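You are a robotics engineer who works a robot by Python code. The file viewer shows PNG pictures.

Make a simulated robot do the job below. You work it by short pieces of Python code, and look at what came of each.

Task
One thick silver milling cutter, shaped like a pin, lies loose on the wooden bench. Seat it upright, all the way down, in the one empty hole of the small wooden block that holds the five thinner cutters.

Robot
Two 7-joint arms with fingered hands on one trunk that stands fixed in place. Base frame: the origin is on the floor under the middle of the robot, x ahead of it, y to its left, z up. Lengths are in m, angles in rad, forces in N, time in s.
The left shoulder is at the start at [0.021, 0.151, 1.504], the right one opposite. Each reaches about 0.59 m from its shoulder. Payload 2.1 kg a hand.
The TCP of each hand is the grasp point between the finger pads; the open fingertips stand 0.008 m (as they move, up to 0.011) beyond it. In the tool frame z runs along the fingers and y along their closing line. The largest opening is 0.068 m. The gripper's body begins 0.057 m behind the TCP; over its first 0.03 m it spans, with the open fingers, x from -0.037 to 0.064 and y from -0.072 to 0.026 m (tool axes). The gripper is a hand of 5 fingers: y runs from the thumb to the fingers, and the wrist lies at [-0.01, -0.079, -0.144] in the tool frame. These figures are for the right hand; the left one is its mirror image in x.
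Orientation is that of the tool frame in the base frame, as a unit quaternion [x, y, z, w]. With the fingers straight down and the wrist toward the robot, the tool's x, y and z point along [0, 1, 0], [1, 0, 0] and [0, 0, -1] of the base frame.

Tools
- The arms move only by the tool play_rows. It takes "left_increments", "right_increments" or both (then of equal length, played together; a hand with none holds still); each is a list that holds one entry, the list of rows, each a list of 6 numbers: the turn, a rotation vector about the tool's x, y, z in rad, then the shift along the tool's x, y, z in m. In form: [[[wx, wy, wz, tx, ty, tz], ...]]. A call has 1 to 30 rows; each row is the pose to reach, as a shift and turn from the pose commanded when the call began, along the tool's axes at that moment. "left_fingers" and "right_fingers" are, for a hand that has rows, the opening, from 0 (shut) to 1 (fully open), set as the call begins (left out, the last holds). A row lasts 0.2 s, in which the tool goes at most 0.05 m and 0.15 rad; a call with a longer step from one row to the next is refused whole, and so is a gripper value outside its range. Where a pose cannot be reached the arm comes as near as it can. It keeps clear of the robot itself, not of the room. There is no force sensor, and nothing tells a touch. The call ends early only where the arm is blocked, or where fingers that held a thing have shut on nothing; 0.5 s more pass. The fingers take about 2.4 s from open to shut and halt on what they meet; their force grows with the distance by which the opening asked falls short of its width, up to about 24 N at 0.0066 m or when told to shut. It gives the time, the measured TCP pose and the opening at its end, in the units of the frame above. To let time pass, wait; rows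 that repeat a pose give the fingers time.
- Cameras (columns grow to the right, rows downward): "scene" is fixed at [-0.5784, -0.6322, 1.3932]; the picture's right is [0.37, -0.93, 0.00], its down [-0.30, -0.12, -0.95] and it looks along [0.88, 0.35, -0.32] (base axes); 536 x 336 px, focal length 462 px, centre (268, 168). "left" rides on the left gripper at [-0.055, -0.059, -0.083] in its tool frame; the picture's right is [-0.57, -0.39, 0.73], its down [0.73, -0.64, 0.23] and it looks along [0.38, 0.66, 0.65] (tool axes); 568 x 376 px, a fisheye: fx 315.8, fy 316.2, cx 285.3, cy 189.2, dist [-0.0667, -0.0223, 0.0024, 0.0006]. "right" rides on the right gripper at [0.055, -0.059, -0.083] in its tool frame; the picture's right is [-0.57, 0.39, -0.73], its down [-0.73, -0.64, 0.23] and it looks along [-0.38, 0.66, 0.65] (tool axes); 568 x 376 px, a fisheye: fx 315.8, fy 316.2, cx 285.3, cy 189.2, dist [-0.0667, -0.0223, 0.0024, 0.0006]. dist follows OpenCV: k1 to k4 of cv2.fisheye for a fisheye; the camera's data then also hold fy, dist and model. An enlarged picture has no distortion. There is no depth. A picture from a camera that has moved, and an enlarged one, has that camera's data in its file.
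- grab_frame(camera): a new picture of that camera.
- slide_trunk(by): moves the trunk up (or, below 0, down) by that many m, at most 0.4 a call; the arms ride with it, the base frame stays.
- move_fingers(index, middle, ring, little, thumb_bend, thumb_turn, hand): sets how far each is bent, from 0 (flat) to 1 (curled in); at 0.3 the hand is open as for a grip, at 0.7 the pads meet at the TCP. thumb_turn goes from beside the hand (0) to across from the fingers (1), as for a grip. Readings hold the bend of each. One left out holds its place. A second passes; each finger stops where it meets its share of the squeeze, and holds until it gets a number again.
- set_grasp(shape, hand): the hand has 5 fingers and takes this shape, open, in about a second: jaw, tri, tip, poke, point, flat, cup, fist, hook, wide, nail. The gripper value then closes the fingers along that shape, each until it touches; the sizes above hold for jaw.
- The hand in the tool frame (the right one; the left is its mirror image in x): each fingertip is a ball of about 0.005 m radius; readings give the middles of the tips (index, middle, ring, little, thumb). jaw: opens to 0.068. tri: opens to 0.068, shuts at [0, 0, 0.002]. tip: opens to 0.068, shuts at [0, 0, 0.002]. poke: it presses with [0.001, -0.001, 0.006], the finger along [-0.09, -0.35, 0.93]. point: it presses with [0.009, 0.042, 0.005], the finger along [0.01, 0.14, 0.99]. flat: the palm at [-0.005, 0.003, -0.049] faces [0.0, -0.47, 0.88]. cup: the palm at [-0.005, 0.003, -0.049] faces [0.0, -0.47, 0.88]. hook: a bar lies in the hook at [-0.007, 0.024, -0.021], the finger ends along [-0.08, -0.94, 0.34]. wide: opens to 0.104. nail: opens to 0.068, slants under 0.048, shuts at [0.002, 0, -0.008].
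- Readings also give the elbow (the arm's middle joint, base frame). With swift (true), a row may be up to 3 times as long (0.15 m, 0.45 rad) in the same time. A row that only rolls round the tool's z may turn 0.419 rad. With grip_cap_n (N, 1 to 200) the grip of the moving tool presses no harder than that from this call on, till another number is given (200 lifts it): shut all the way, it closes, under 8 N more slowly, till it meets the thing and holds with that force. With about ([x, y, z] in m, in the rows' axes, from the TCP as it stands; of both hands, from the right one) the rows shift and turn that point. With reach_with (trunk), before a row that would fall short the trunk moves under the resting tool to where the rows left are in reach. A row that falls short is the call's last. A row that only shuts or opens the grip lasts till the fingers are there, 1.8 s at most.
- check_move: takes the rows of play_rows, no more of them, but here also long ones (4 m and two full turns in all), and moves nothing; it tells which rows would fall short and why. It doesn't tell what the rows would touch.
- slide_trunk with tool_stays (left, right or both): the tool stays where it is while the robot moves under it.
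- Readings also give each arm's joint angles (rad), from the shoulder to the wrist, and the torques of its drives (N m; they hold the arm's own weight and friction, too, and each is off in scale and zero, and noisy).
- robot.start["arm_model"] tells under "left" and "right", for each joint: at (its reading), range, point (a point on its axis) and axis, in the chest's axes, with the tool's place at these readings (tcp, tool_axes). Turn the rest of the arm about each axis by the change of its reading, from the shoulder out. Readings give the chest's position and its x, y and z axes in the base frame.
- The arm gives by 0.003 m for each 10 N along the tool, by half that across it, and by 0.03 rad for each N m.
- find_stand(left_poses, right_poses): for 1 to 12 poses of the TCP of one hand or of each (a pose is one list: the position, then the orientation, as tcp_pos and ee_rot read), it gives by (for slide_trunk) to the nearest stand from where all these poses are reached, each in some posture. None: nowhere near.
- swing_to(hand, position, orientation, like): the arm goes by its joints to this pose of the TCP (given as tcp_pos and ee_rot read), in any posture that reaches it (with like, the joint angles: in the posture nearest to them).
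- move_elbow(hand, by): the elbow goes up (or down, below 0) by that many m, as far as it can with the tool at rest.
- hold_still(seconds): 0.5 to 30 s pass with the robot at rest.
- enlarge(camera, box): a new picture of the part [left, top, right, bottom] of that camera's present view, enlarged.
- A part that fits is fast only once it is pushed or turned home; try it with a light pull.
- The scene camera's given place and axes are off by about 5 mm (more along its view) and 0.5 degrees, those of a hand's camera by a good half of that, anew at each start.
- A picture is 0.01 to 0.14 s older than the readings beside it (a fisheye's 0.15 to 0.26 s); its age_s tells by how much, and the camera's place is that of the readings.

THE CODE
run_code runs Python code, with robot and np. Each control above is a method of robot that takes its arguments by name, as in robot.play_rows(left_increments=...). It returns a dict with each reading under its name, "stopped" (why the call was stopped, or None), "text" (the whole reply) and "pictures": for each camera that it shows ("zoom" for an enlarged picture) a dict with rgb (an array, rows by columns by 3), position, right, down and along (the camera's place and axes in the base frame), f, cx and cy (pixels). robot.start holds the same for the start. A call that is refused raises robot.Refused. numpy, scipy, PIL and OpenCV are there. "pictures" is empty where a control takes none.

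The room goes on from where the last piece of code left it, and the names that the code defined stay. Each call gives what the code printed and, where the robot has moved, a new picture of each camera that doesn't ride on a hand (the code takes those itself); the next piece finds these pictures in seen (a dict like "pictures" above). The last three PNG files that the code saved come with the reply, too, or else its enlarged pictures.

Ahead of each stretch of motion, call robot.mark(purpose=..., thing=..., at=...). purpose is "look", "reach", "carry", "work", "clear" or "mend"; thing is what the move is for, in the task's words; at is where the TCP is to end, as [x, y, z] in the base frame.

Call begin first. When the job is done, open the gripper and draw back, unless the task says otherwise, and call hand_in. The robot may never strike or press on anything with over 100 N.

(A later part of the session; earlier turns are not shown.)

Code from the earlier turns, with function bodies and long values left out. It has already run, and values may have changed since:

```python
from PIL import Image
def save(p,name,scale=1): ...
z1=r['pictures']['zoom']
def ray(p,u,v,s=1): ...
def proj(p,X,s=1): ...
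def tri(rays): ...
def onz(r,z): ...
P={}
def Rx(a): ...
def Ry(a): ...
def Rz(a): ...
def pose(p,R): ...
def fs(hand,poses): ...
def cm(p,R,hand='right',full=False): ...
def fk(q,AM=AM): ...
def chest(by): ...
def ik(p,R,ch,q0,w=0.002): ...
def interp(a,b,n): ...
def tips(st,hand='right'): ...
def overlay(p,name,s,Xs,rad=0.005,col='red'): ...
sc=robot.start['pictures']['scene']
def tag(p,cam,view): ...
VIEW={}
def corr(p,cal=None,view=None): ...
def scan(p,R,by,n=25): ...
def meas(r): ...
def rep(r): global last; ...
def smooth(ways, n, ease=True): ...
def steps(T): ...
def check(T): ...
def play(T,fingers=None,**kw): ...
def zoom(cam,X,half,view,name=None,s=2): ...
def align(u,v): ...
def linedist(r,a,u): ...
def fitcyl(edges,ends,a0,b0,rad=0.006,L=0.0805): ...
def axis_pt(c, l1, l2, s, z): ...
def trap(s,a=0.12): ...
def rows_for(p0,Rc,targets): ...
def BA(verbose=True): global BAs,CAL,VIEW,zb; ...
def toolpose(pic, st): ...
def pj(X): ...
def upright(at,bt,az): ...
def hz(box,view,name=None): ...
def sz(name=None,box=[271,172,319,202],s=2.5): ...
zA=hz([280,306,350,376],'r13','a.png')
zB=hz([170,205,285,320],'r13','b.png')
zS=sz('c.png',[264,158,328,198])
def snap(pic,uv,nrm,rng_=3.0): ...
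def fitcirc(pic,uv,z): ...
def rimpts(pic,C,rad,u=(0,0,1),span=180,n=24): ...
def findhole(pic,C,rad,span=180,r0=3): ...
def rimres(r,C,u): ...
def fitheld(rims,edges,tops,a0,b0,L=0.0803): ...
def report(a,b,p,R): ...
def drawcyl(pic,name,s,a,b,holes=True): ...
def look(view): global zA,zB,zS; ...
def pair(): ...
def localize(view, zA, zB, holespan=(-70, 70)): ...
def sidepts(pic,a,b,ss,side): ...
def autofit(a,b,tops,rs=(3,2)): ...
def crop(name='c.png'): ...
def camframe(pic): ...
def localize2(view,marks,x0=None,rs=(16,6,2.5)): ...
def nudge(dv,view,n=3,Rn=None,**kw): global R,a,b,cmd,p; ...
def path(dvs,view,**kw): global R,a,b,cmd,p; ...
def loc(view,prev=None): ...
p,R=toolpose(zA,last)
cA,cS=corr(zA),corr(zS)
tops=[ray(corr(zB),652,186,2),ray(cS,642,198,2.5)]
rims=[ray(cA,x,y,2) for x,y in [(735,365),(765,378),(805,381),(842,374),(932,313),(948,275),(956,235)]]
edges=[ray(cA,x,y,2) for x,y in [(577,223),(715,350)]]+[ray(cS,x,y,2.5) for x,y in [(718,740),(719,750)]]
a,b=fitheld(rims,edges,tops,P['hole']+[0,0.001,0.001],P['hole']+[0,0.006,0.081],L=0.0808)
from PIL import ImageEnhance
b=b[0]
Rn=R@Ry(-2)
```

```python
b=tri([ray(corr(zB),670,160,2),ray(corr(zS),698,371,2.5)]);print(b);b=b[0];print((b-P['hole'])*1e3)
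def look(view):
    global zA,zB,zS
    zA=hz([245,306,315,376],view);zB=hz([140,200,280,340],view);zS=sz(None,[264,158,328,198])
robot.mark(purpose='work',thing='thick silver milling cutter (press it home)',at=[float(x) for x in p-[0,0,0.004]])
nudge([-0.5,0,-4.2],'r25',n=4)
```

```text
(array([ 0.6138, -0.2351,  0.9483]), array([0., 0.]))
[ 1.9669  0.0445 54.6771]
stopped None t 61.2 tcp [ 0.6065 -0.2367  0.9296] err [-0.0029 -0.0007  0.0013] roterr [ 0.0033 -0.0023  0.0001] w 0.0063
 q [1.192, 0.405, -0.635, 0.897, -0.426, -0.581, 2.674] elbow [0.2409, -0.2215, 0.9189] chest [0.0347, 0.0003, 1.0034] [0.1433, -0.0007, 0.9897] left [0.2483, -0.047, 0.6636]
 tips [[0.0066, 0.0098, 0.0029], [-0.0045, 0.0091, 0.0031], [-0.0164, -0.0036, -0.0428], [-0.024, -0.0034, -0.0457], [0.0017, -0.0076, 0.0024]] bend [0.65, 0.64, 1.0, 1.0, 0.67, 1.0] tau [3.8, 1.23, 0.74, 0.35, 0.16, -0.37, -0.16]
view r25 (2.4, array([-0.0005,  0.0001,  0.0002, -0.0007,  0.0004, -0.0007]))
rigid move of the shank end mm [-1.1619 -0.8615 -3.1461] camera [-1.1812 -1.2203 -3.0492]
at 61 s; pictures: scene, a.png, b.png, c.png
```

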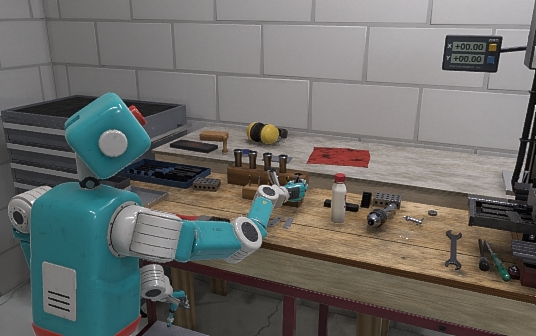

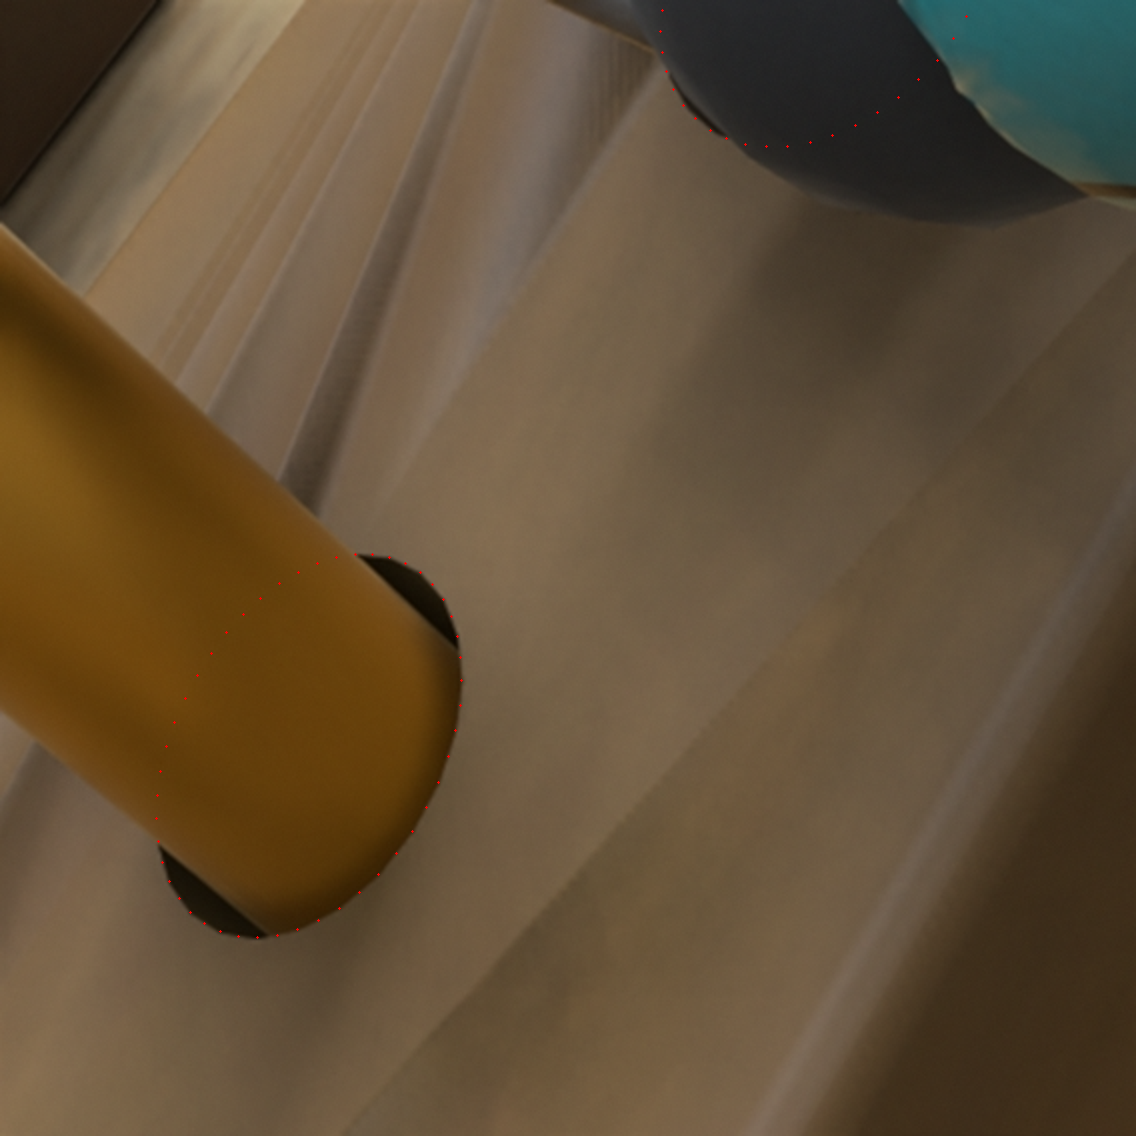

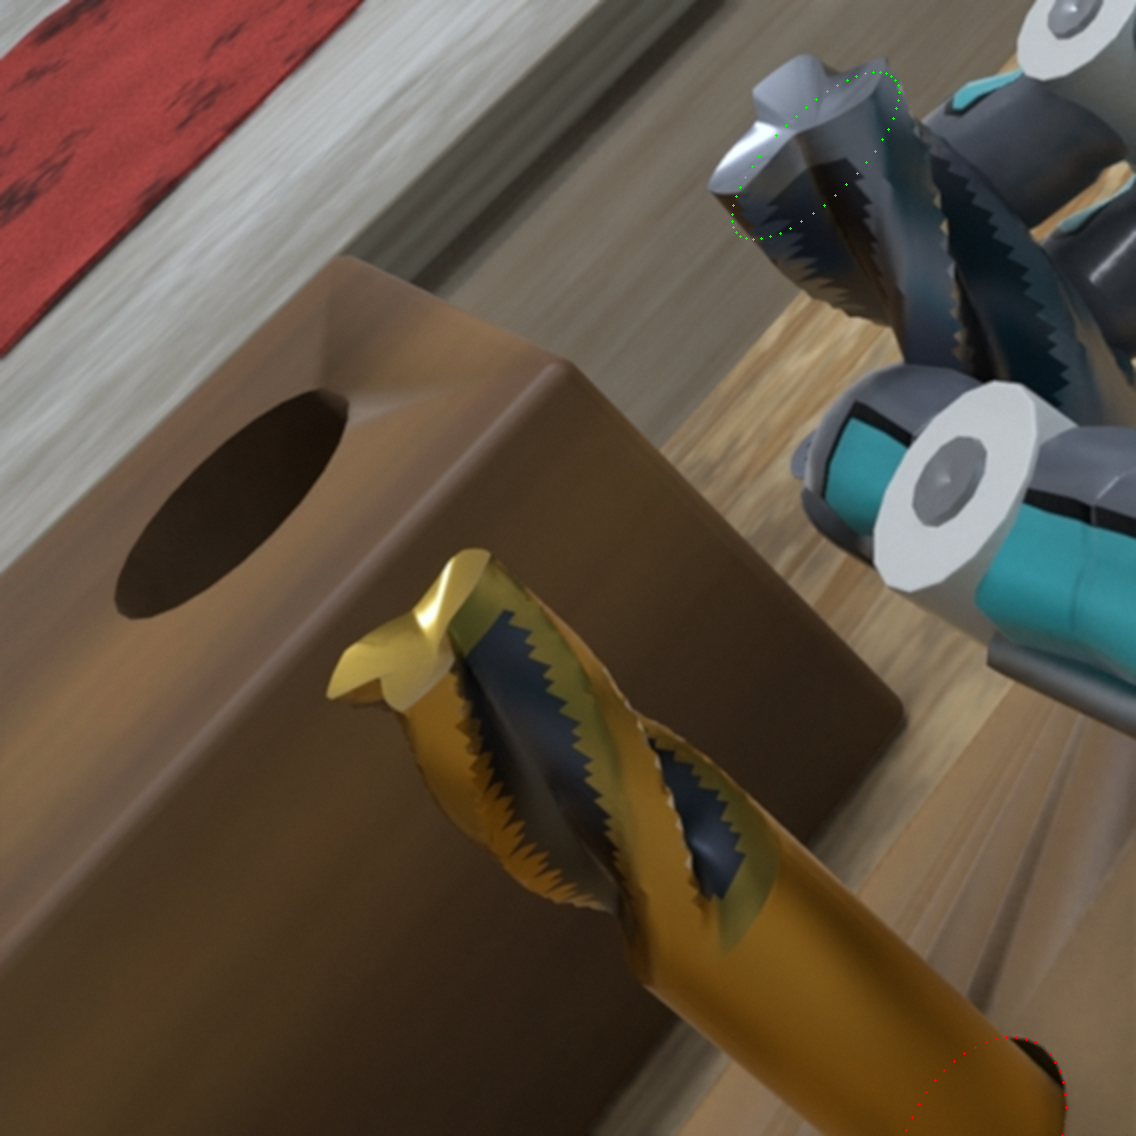

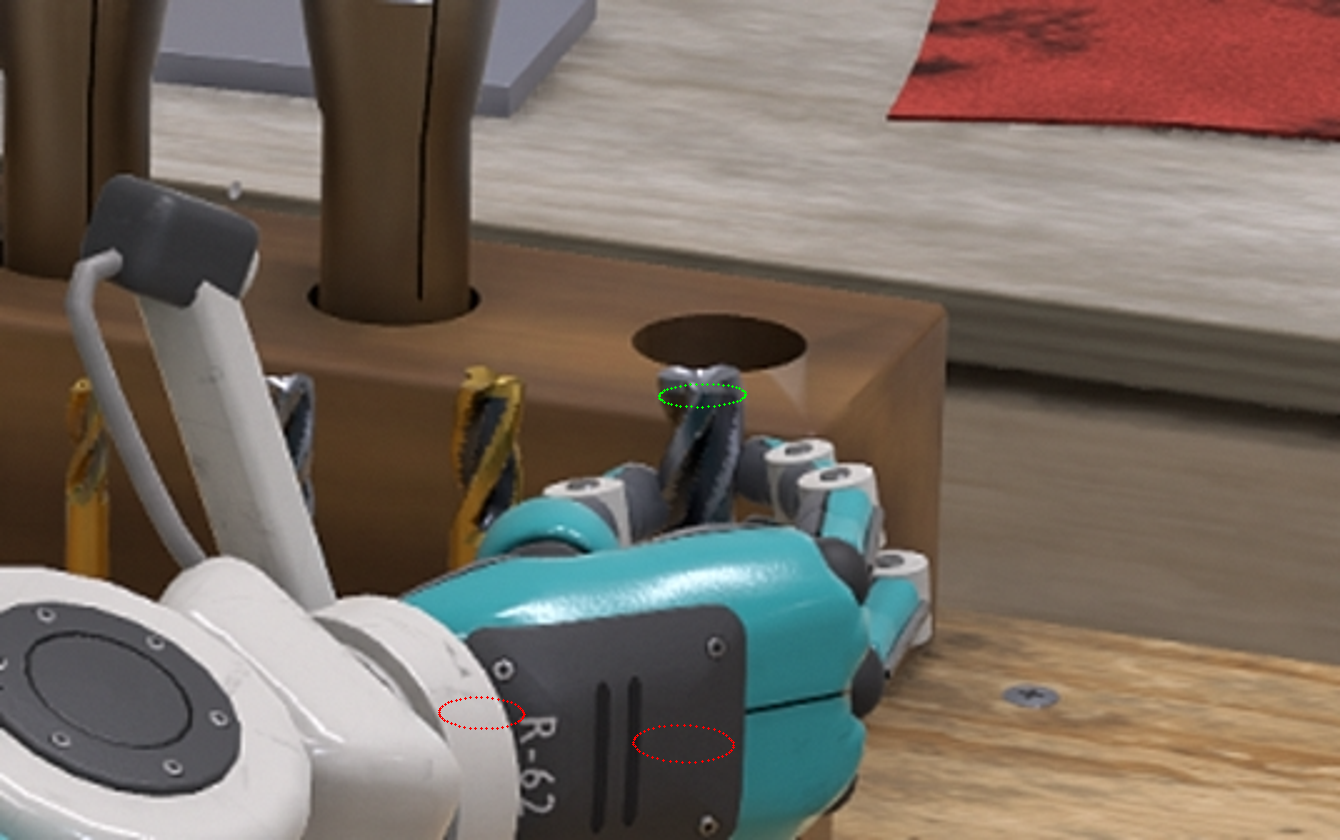

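```python
b=tri([ray(corr(zB),803,120,2),ray(corr(zS),701,375,2.5)]);print(b);b=b[0];print('top - hole mm',(b-P['hole'])*1e3)
c=corr(z1)
def height(px,base):
    o,d=ray(c,*px,2.5);t=((base-o)[:2]@d[:2])/(d[:2]@d[:2]);return (o+t*d-base)[2]*1e3
H=[]
for i,(dia,top,fl) in enumerate([(4,(234,240),(234,312)),(5,(378,250),(378,329)),(6,(524,259),(523,346)),(8,(672,256),(672,359)),(10,(826,254),(823,373))]):
    base=P['hole']+(P['h1']-P['hole'])*(5-i)/5;H.append((dia,height(top,base)));print(dia,'stands out',round(height(top,base),1),'flutes',round(height(top,base)-height(fl,base),1))
H=np.array(H);print('trend for 12 mm',np.polyval(np.polyfit(H[:,0],H[:,1],1),12))
print('gold in tool frame',R.T@(P['goldtip']-p),'cutter top',R.T@(b-p))
```

```text
(array([ 0.611 , -0.2363,  0.9484]), array([0.0005, 0.0005]))
top - hole mm [-0.8123 -1.2189 54.7621]
4 stands out 35.7 flutes 14.7
5 stands out 38.0 flutes 16.0
6 stands out 40.5 flutes 17.5
8 stands out 45.4 flutes 20.5
10 stands out 50.1 flutes 23.5
trend for 12 mm 54.988760895146754
gold in tool frame [ 0.0152 -0.0288  0.0123] cutter top [0.0191 0.001  0.0023]
at 61 s; pictures: none, as the robot has not moved
```

```python
pend=p+R@[0,0,-0.10]+[0,0,0.06]
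robot.mark(purpose='clear',thing='thick silver milling cutter',at=[float(x) for x in pend])
nudge([0,0.5,3.0],'r26',n=3,fingers=0.29)
```

```text
stopped None t 62.9 tcp [ 0.6086 -0.236   0.9298] err [ 0.0017 -0.0001 -0.0028] roterr [-0.0031  0.0014 -0.0003] w 0.0188
 q [1.199, 0.4, -0.635, 0.892, -0.422, -0.585, 2.667] elbow [0.2413, -0.2213, 0.9162] chest [0.0352, -0.0012, 1.0032] [0.1444, -0.0012, 0.9895] left [0.2484, -0.0472, 0.6636]
 tips [[0.0057, 0.0142, 0.0035], [-0.0058, 0.0153, 0.003], [-0.016, -0.0037, -0.0379], [-0.0237, -0.0044, -0.0417], [0.0001, -0.0157, 0.0021]] bend [0.58, 0.58, 0.96, 0.97, 0.6, 1.0] tau [6.74, 1.01, 1.25, 1.9, -0.15, 0.13, -0.02]
view r26 (3.1, array([ 0.0008,  0.0004, -0.0005, -0.0015,  0.0005, -0.0013]))
rigid move of the shank end mm [1.0079 0.0758 0.0806] camera [1.3279 0.5103 0.1931]
at 63 s; pictures: scene, a.png, b.png, c.png
```

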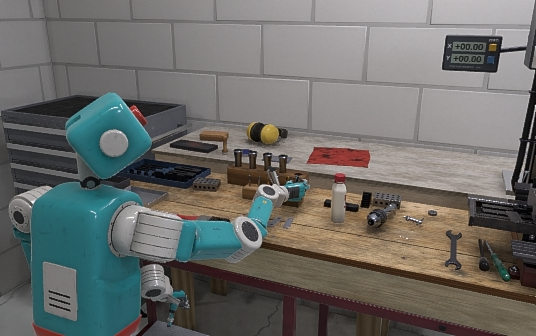

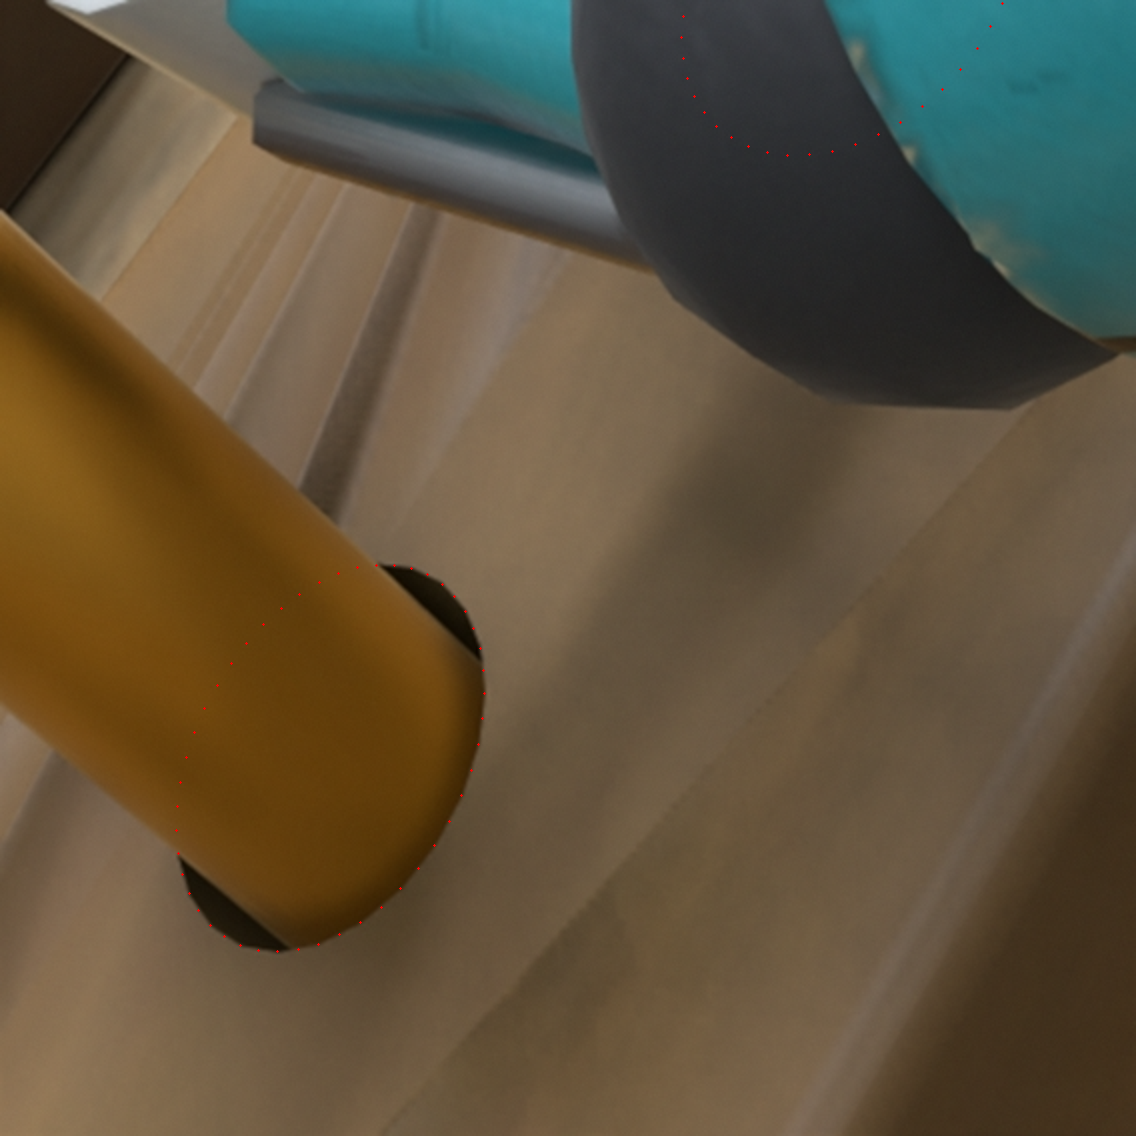

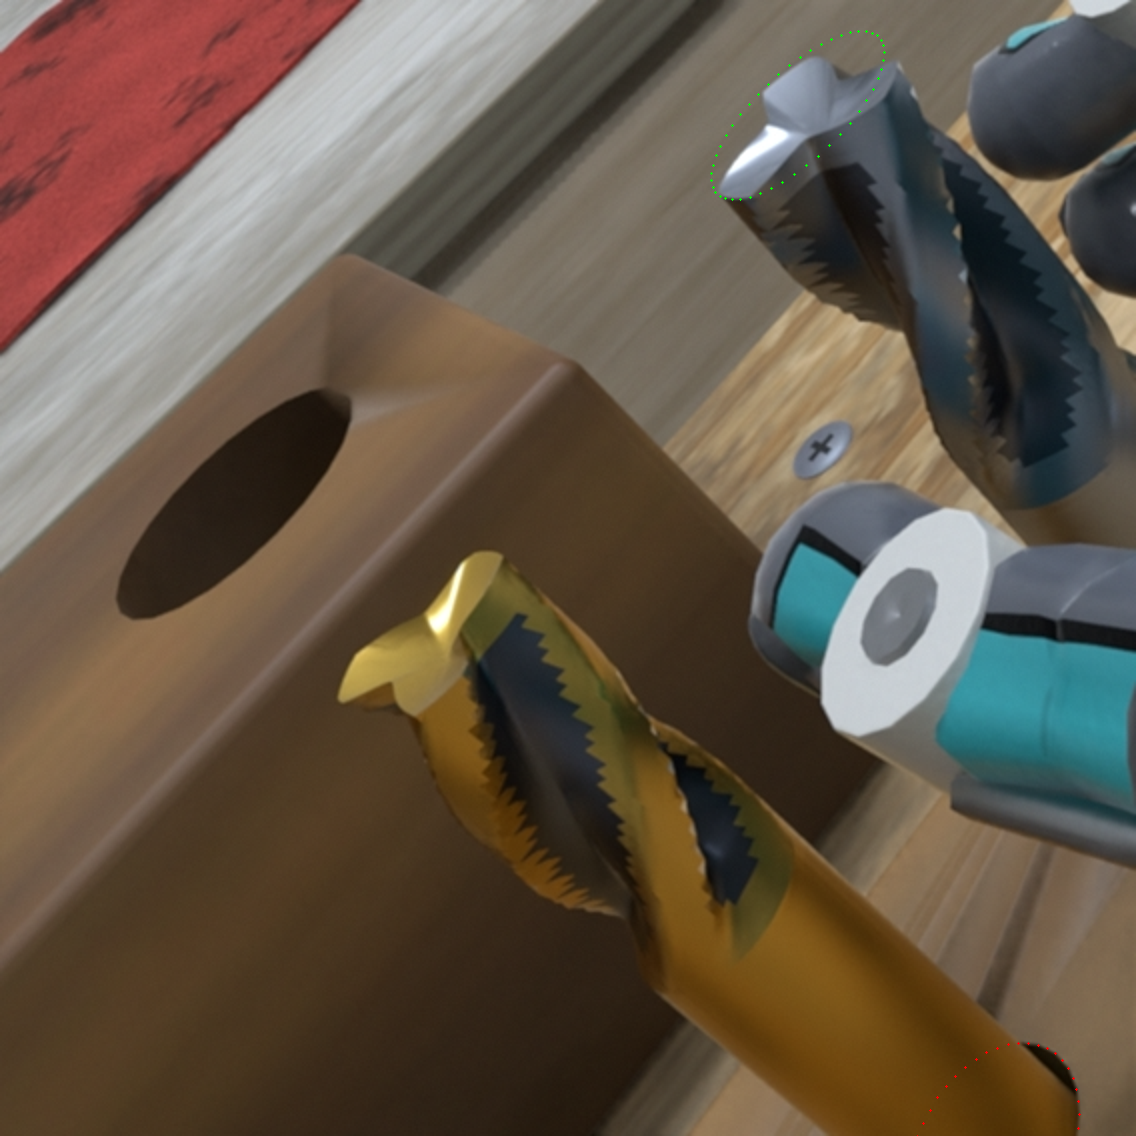

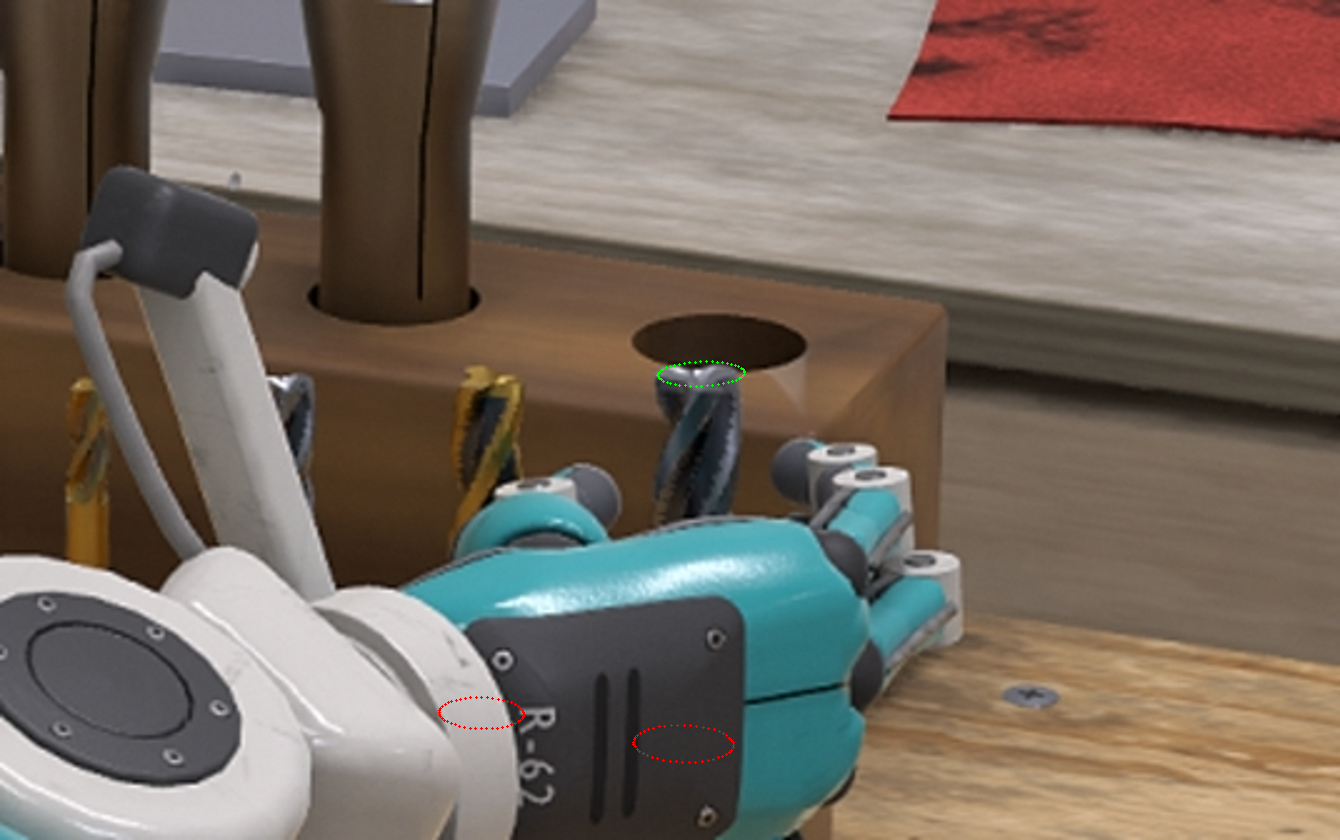

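```python
cmd=[p.copy(),R.copy()]
back=R@[0,0,-1.0]
T1=[(p+back*s+[0,0,0.15*s],R) for s in (0.004,0.012,0.024)]
pend=np.array([0.495,-0.22,0.995])
robot.mark(purpose='clear',thing='thick silver milling cutter',at=[float(x) for x in pend])
Rend=R@Ry(-12)
if check(T1+[(pend,Rend)]):
    play(T1)
    T=smooth([(cmd[0]+back*0.035+[0,0,0.012],R),(pend,Rend)],9)
    if check(T): play(T,fingers=1.0)
zF=sz('a.png',[235,155,320,208])
zG=zoom('right',P['hole']+[0,0.03,0.025],70,'r27','b.png')
im=Image.new('RGB',(1072,1344));im.paste(Image.fromarray(sc['rgb']).resize((1072,672),Image.LANCZOS),(0,0));im.paste(Image.fromarray(robot.grab_frame(camera='scene')['pictures']['scene']['rgb']).resize((1072,672),Image.LANCZOS),(0,672));im.save('c.png')
```

```text
(np.float64(0.11050487167515356), 0.20943951010256678)
every row is in reach
right fingertips at the last pose, as now bent (base frame): [[0.503, -0.232, 0.999], [0.5, -0.233, 0.99], [0.454, -0.227, 0.991], [0.448, -0.228, 0.984], [0.492, -0.204, 0.995]]
stopped None t 64.0 tcp [ 0.5841 -0.2415  0.9345] err [-0.0006  0.0014 -0.0002] roterr [ 0.0015 -0.0016 -0.0024] w 0.0188
 q [1.086, 0.518, -0.614, 1.189, -0.314, -0.723, 2.588] elbow [0.222, -0.2469, 0.9036] chest [0.035, -0.0014, 1.0032] [0.1441, -0.0014, 0.9896] left [0.2483, -0.0472, 0.6636]
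 tips [[0.0057, 0.0142, 0.0035], [-0.0058, 0.0153, 0.003], [-0.0158, -0.0045, -0.0372], [-0.0245, -0.0056, -0.0403], [0.0001, -0.0157, 0.0021]] bend [0.58, 0.58, 0.95, 0.96, 0.6, 1.0] tau [5.93, 1.67, 1.84, 1.69, -0.19, 0.21, 0.03]
(np.float64(0.017994896887576262), 0.04114045003915641)
every row is in reach
right fingertips at the last pose, as now bent (base frame): [[0.503, -0.232, 0.999], [0.501, -0.233, 0.99], [0.455, -0.226, 0.991], [0.449, -0.226, 0.984], [0.492, -0.204, 0.995]]
stopped None t 66.4 tcp [ 0.4936 -0.2195  0.9946] err [-0.0014  0.0005 -0.0004] roterr [ 0.0005 -0.0001 -0.0058] w 0.0654
 q [1.073, 0.744, -0.555, 1.913, 0.089, -1.419, 2.258] elbow [0.1971, -0.2895, 0.9167] chest [0.0347, -0.0015, 1.0032] [0.1439, -0.0015, 0.9896] left [0.2484, -0.0473, 0.6636]
 tips [[0.0064, 0.0369, 0.0026], [-0.0052, 0.039, 0.0033], [-0.0158, -0.0045, -0.0372], [-0.0245, -0.0056, -0.0403], [-0.0008, -0.0398, 0.0015]] bend [0.31, 0.3, 0.95, 0.96, 0.33, 0.98] tau [4.94, 1.6, 1.98, 0.87, -0.27, 0.27, 0.01]
at 66 s; pictures: scene, a.png, b.png, c.png
```

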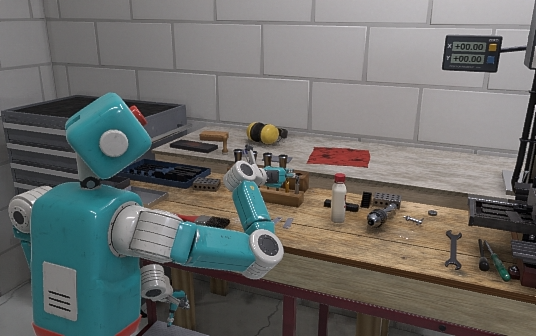

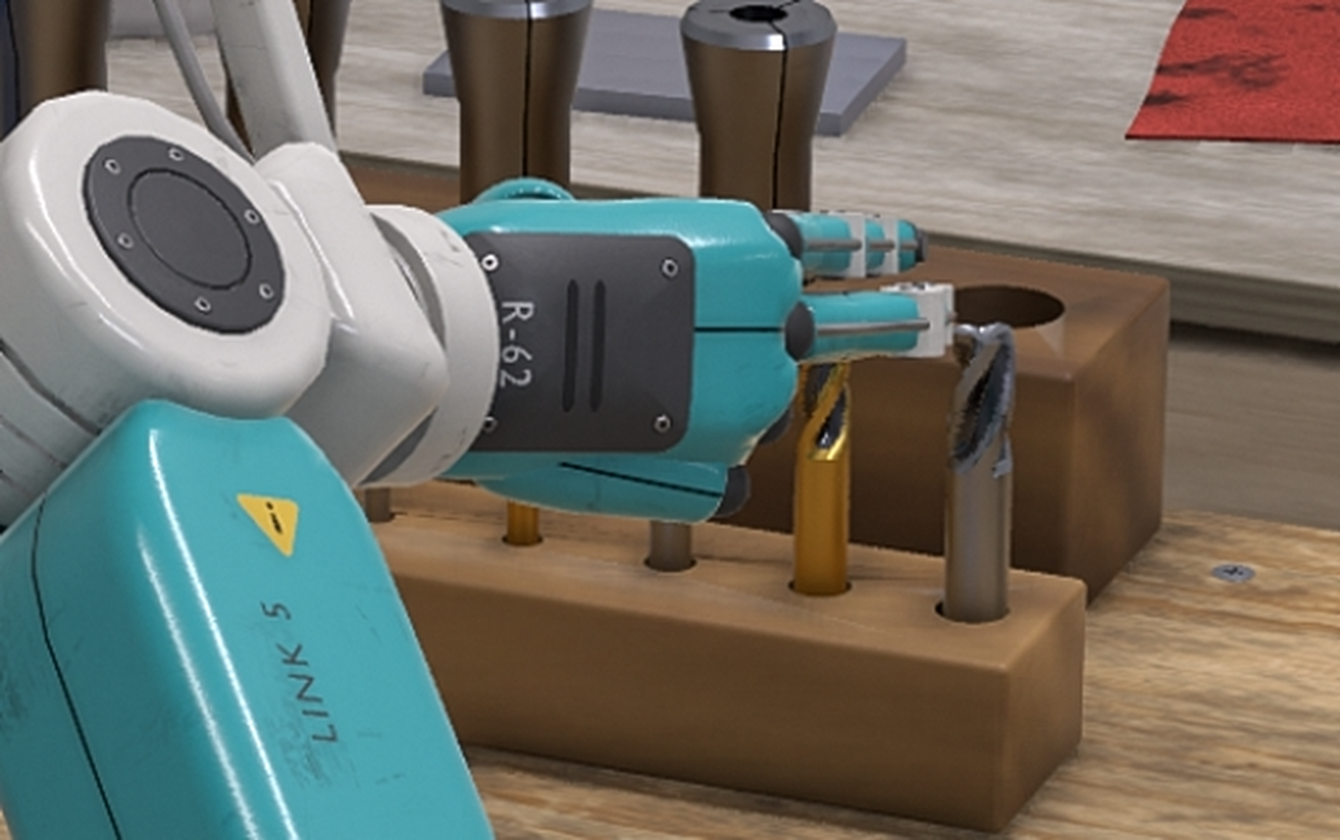

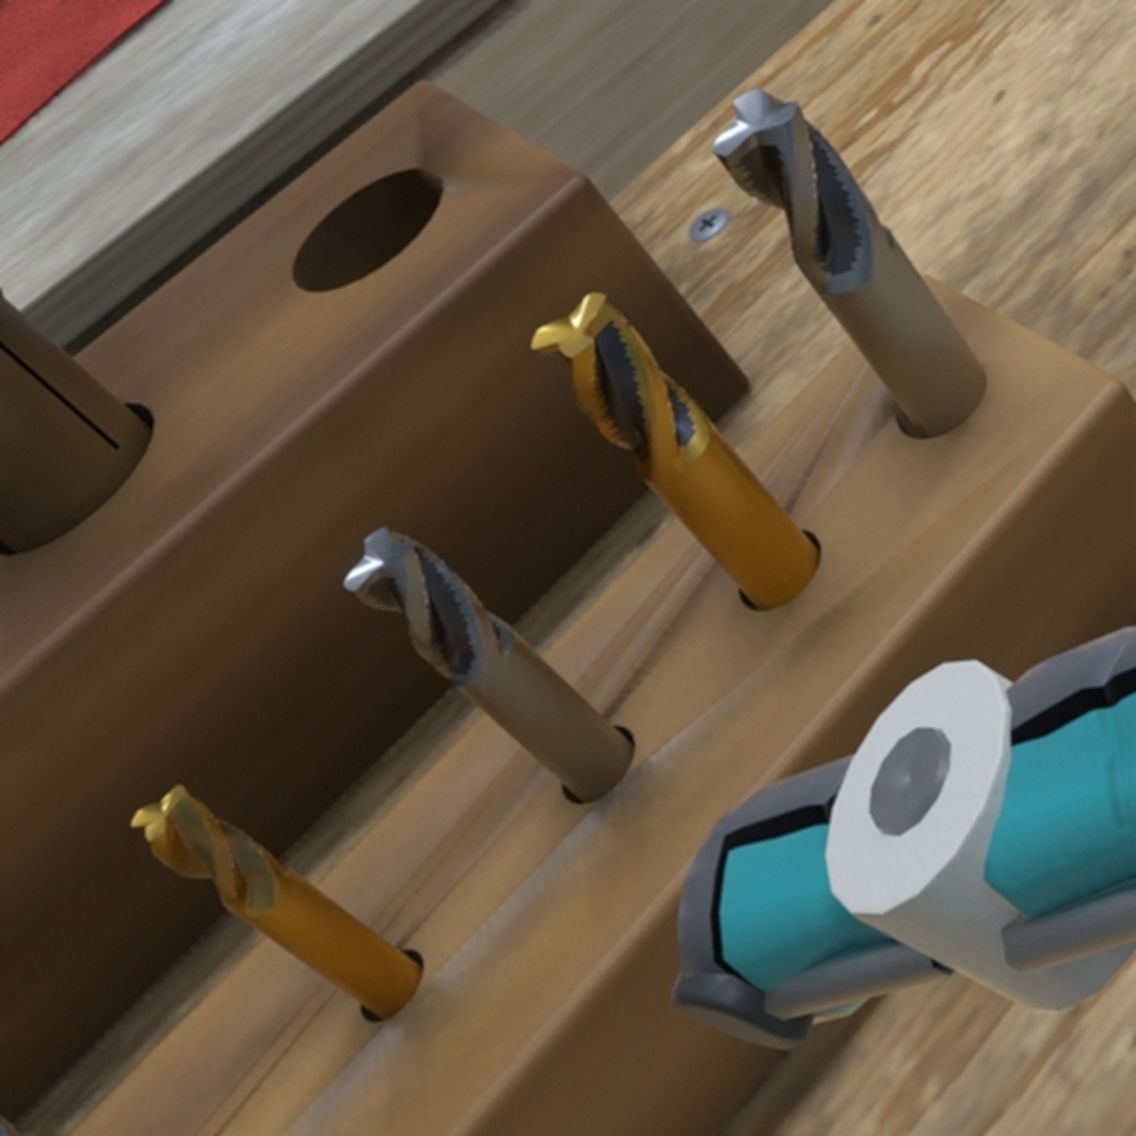

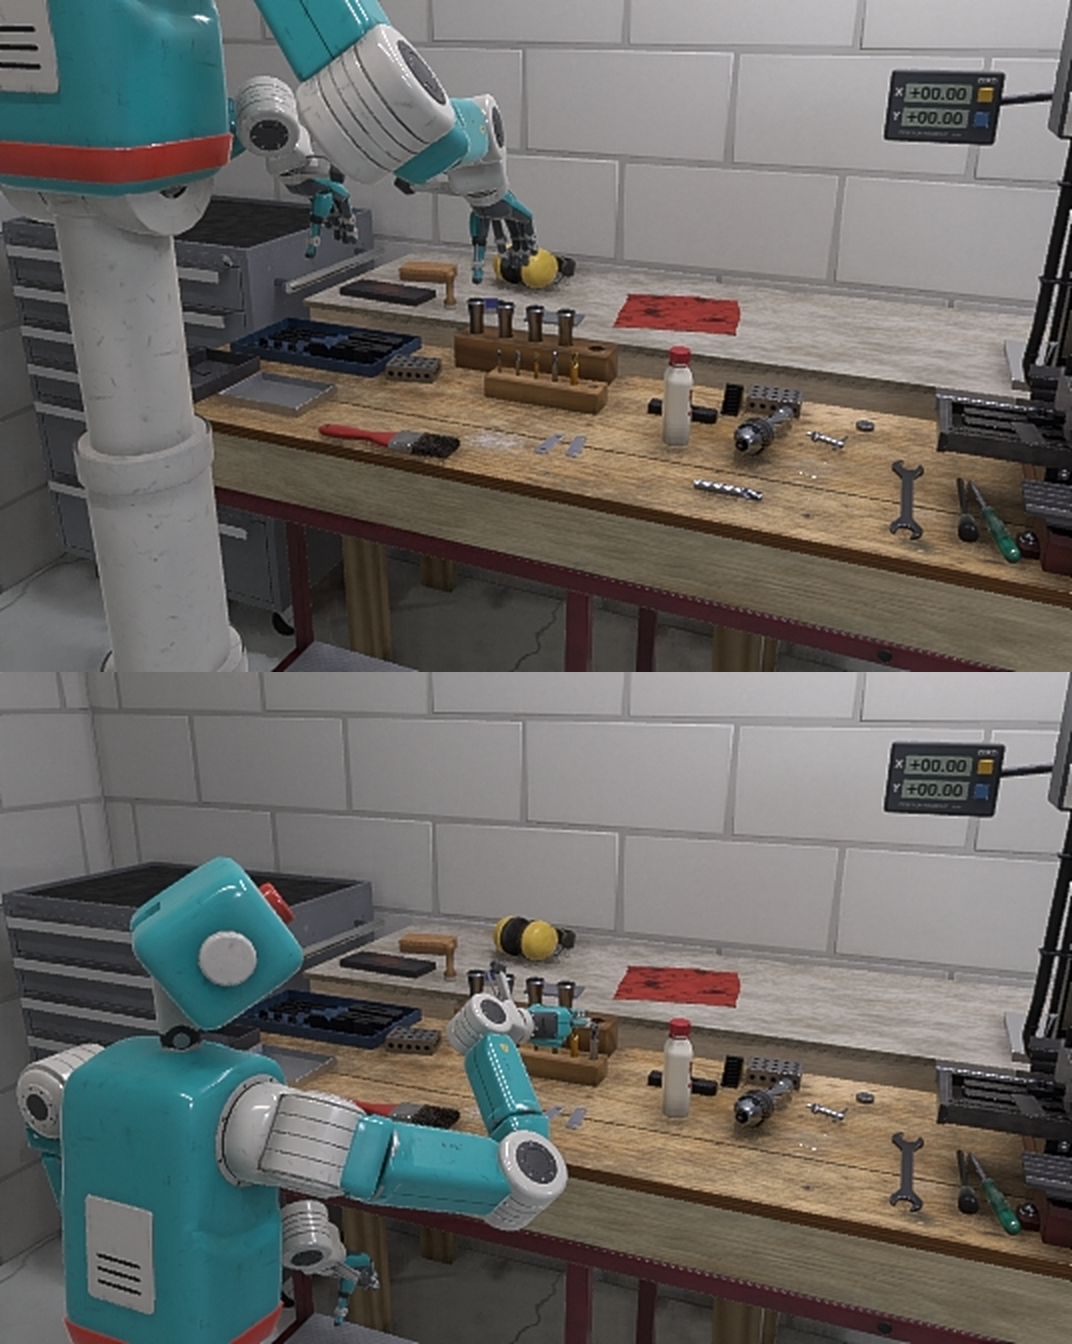

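Request:
hand_in()

```text
Handed in.
```

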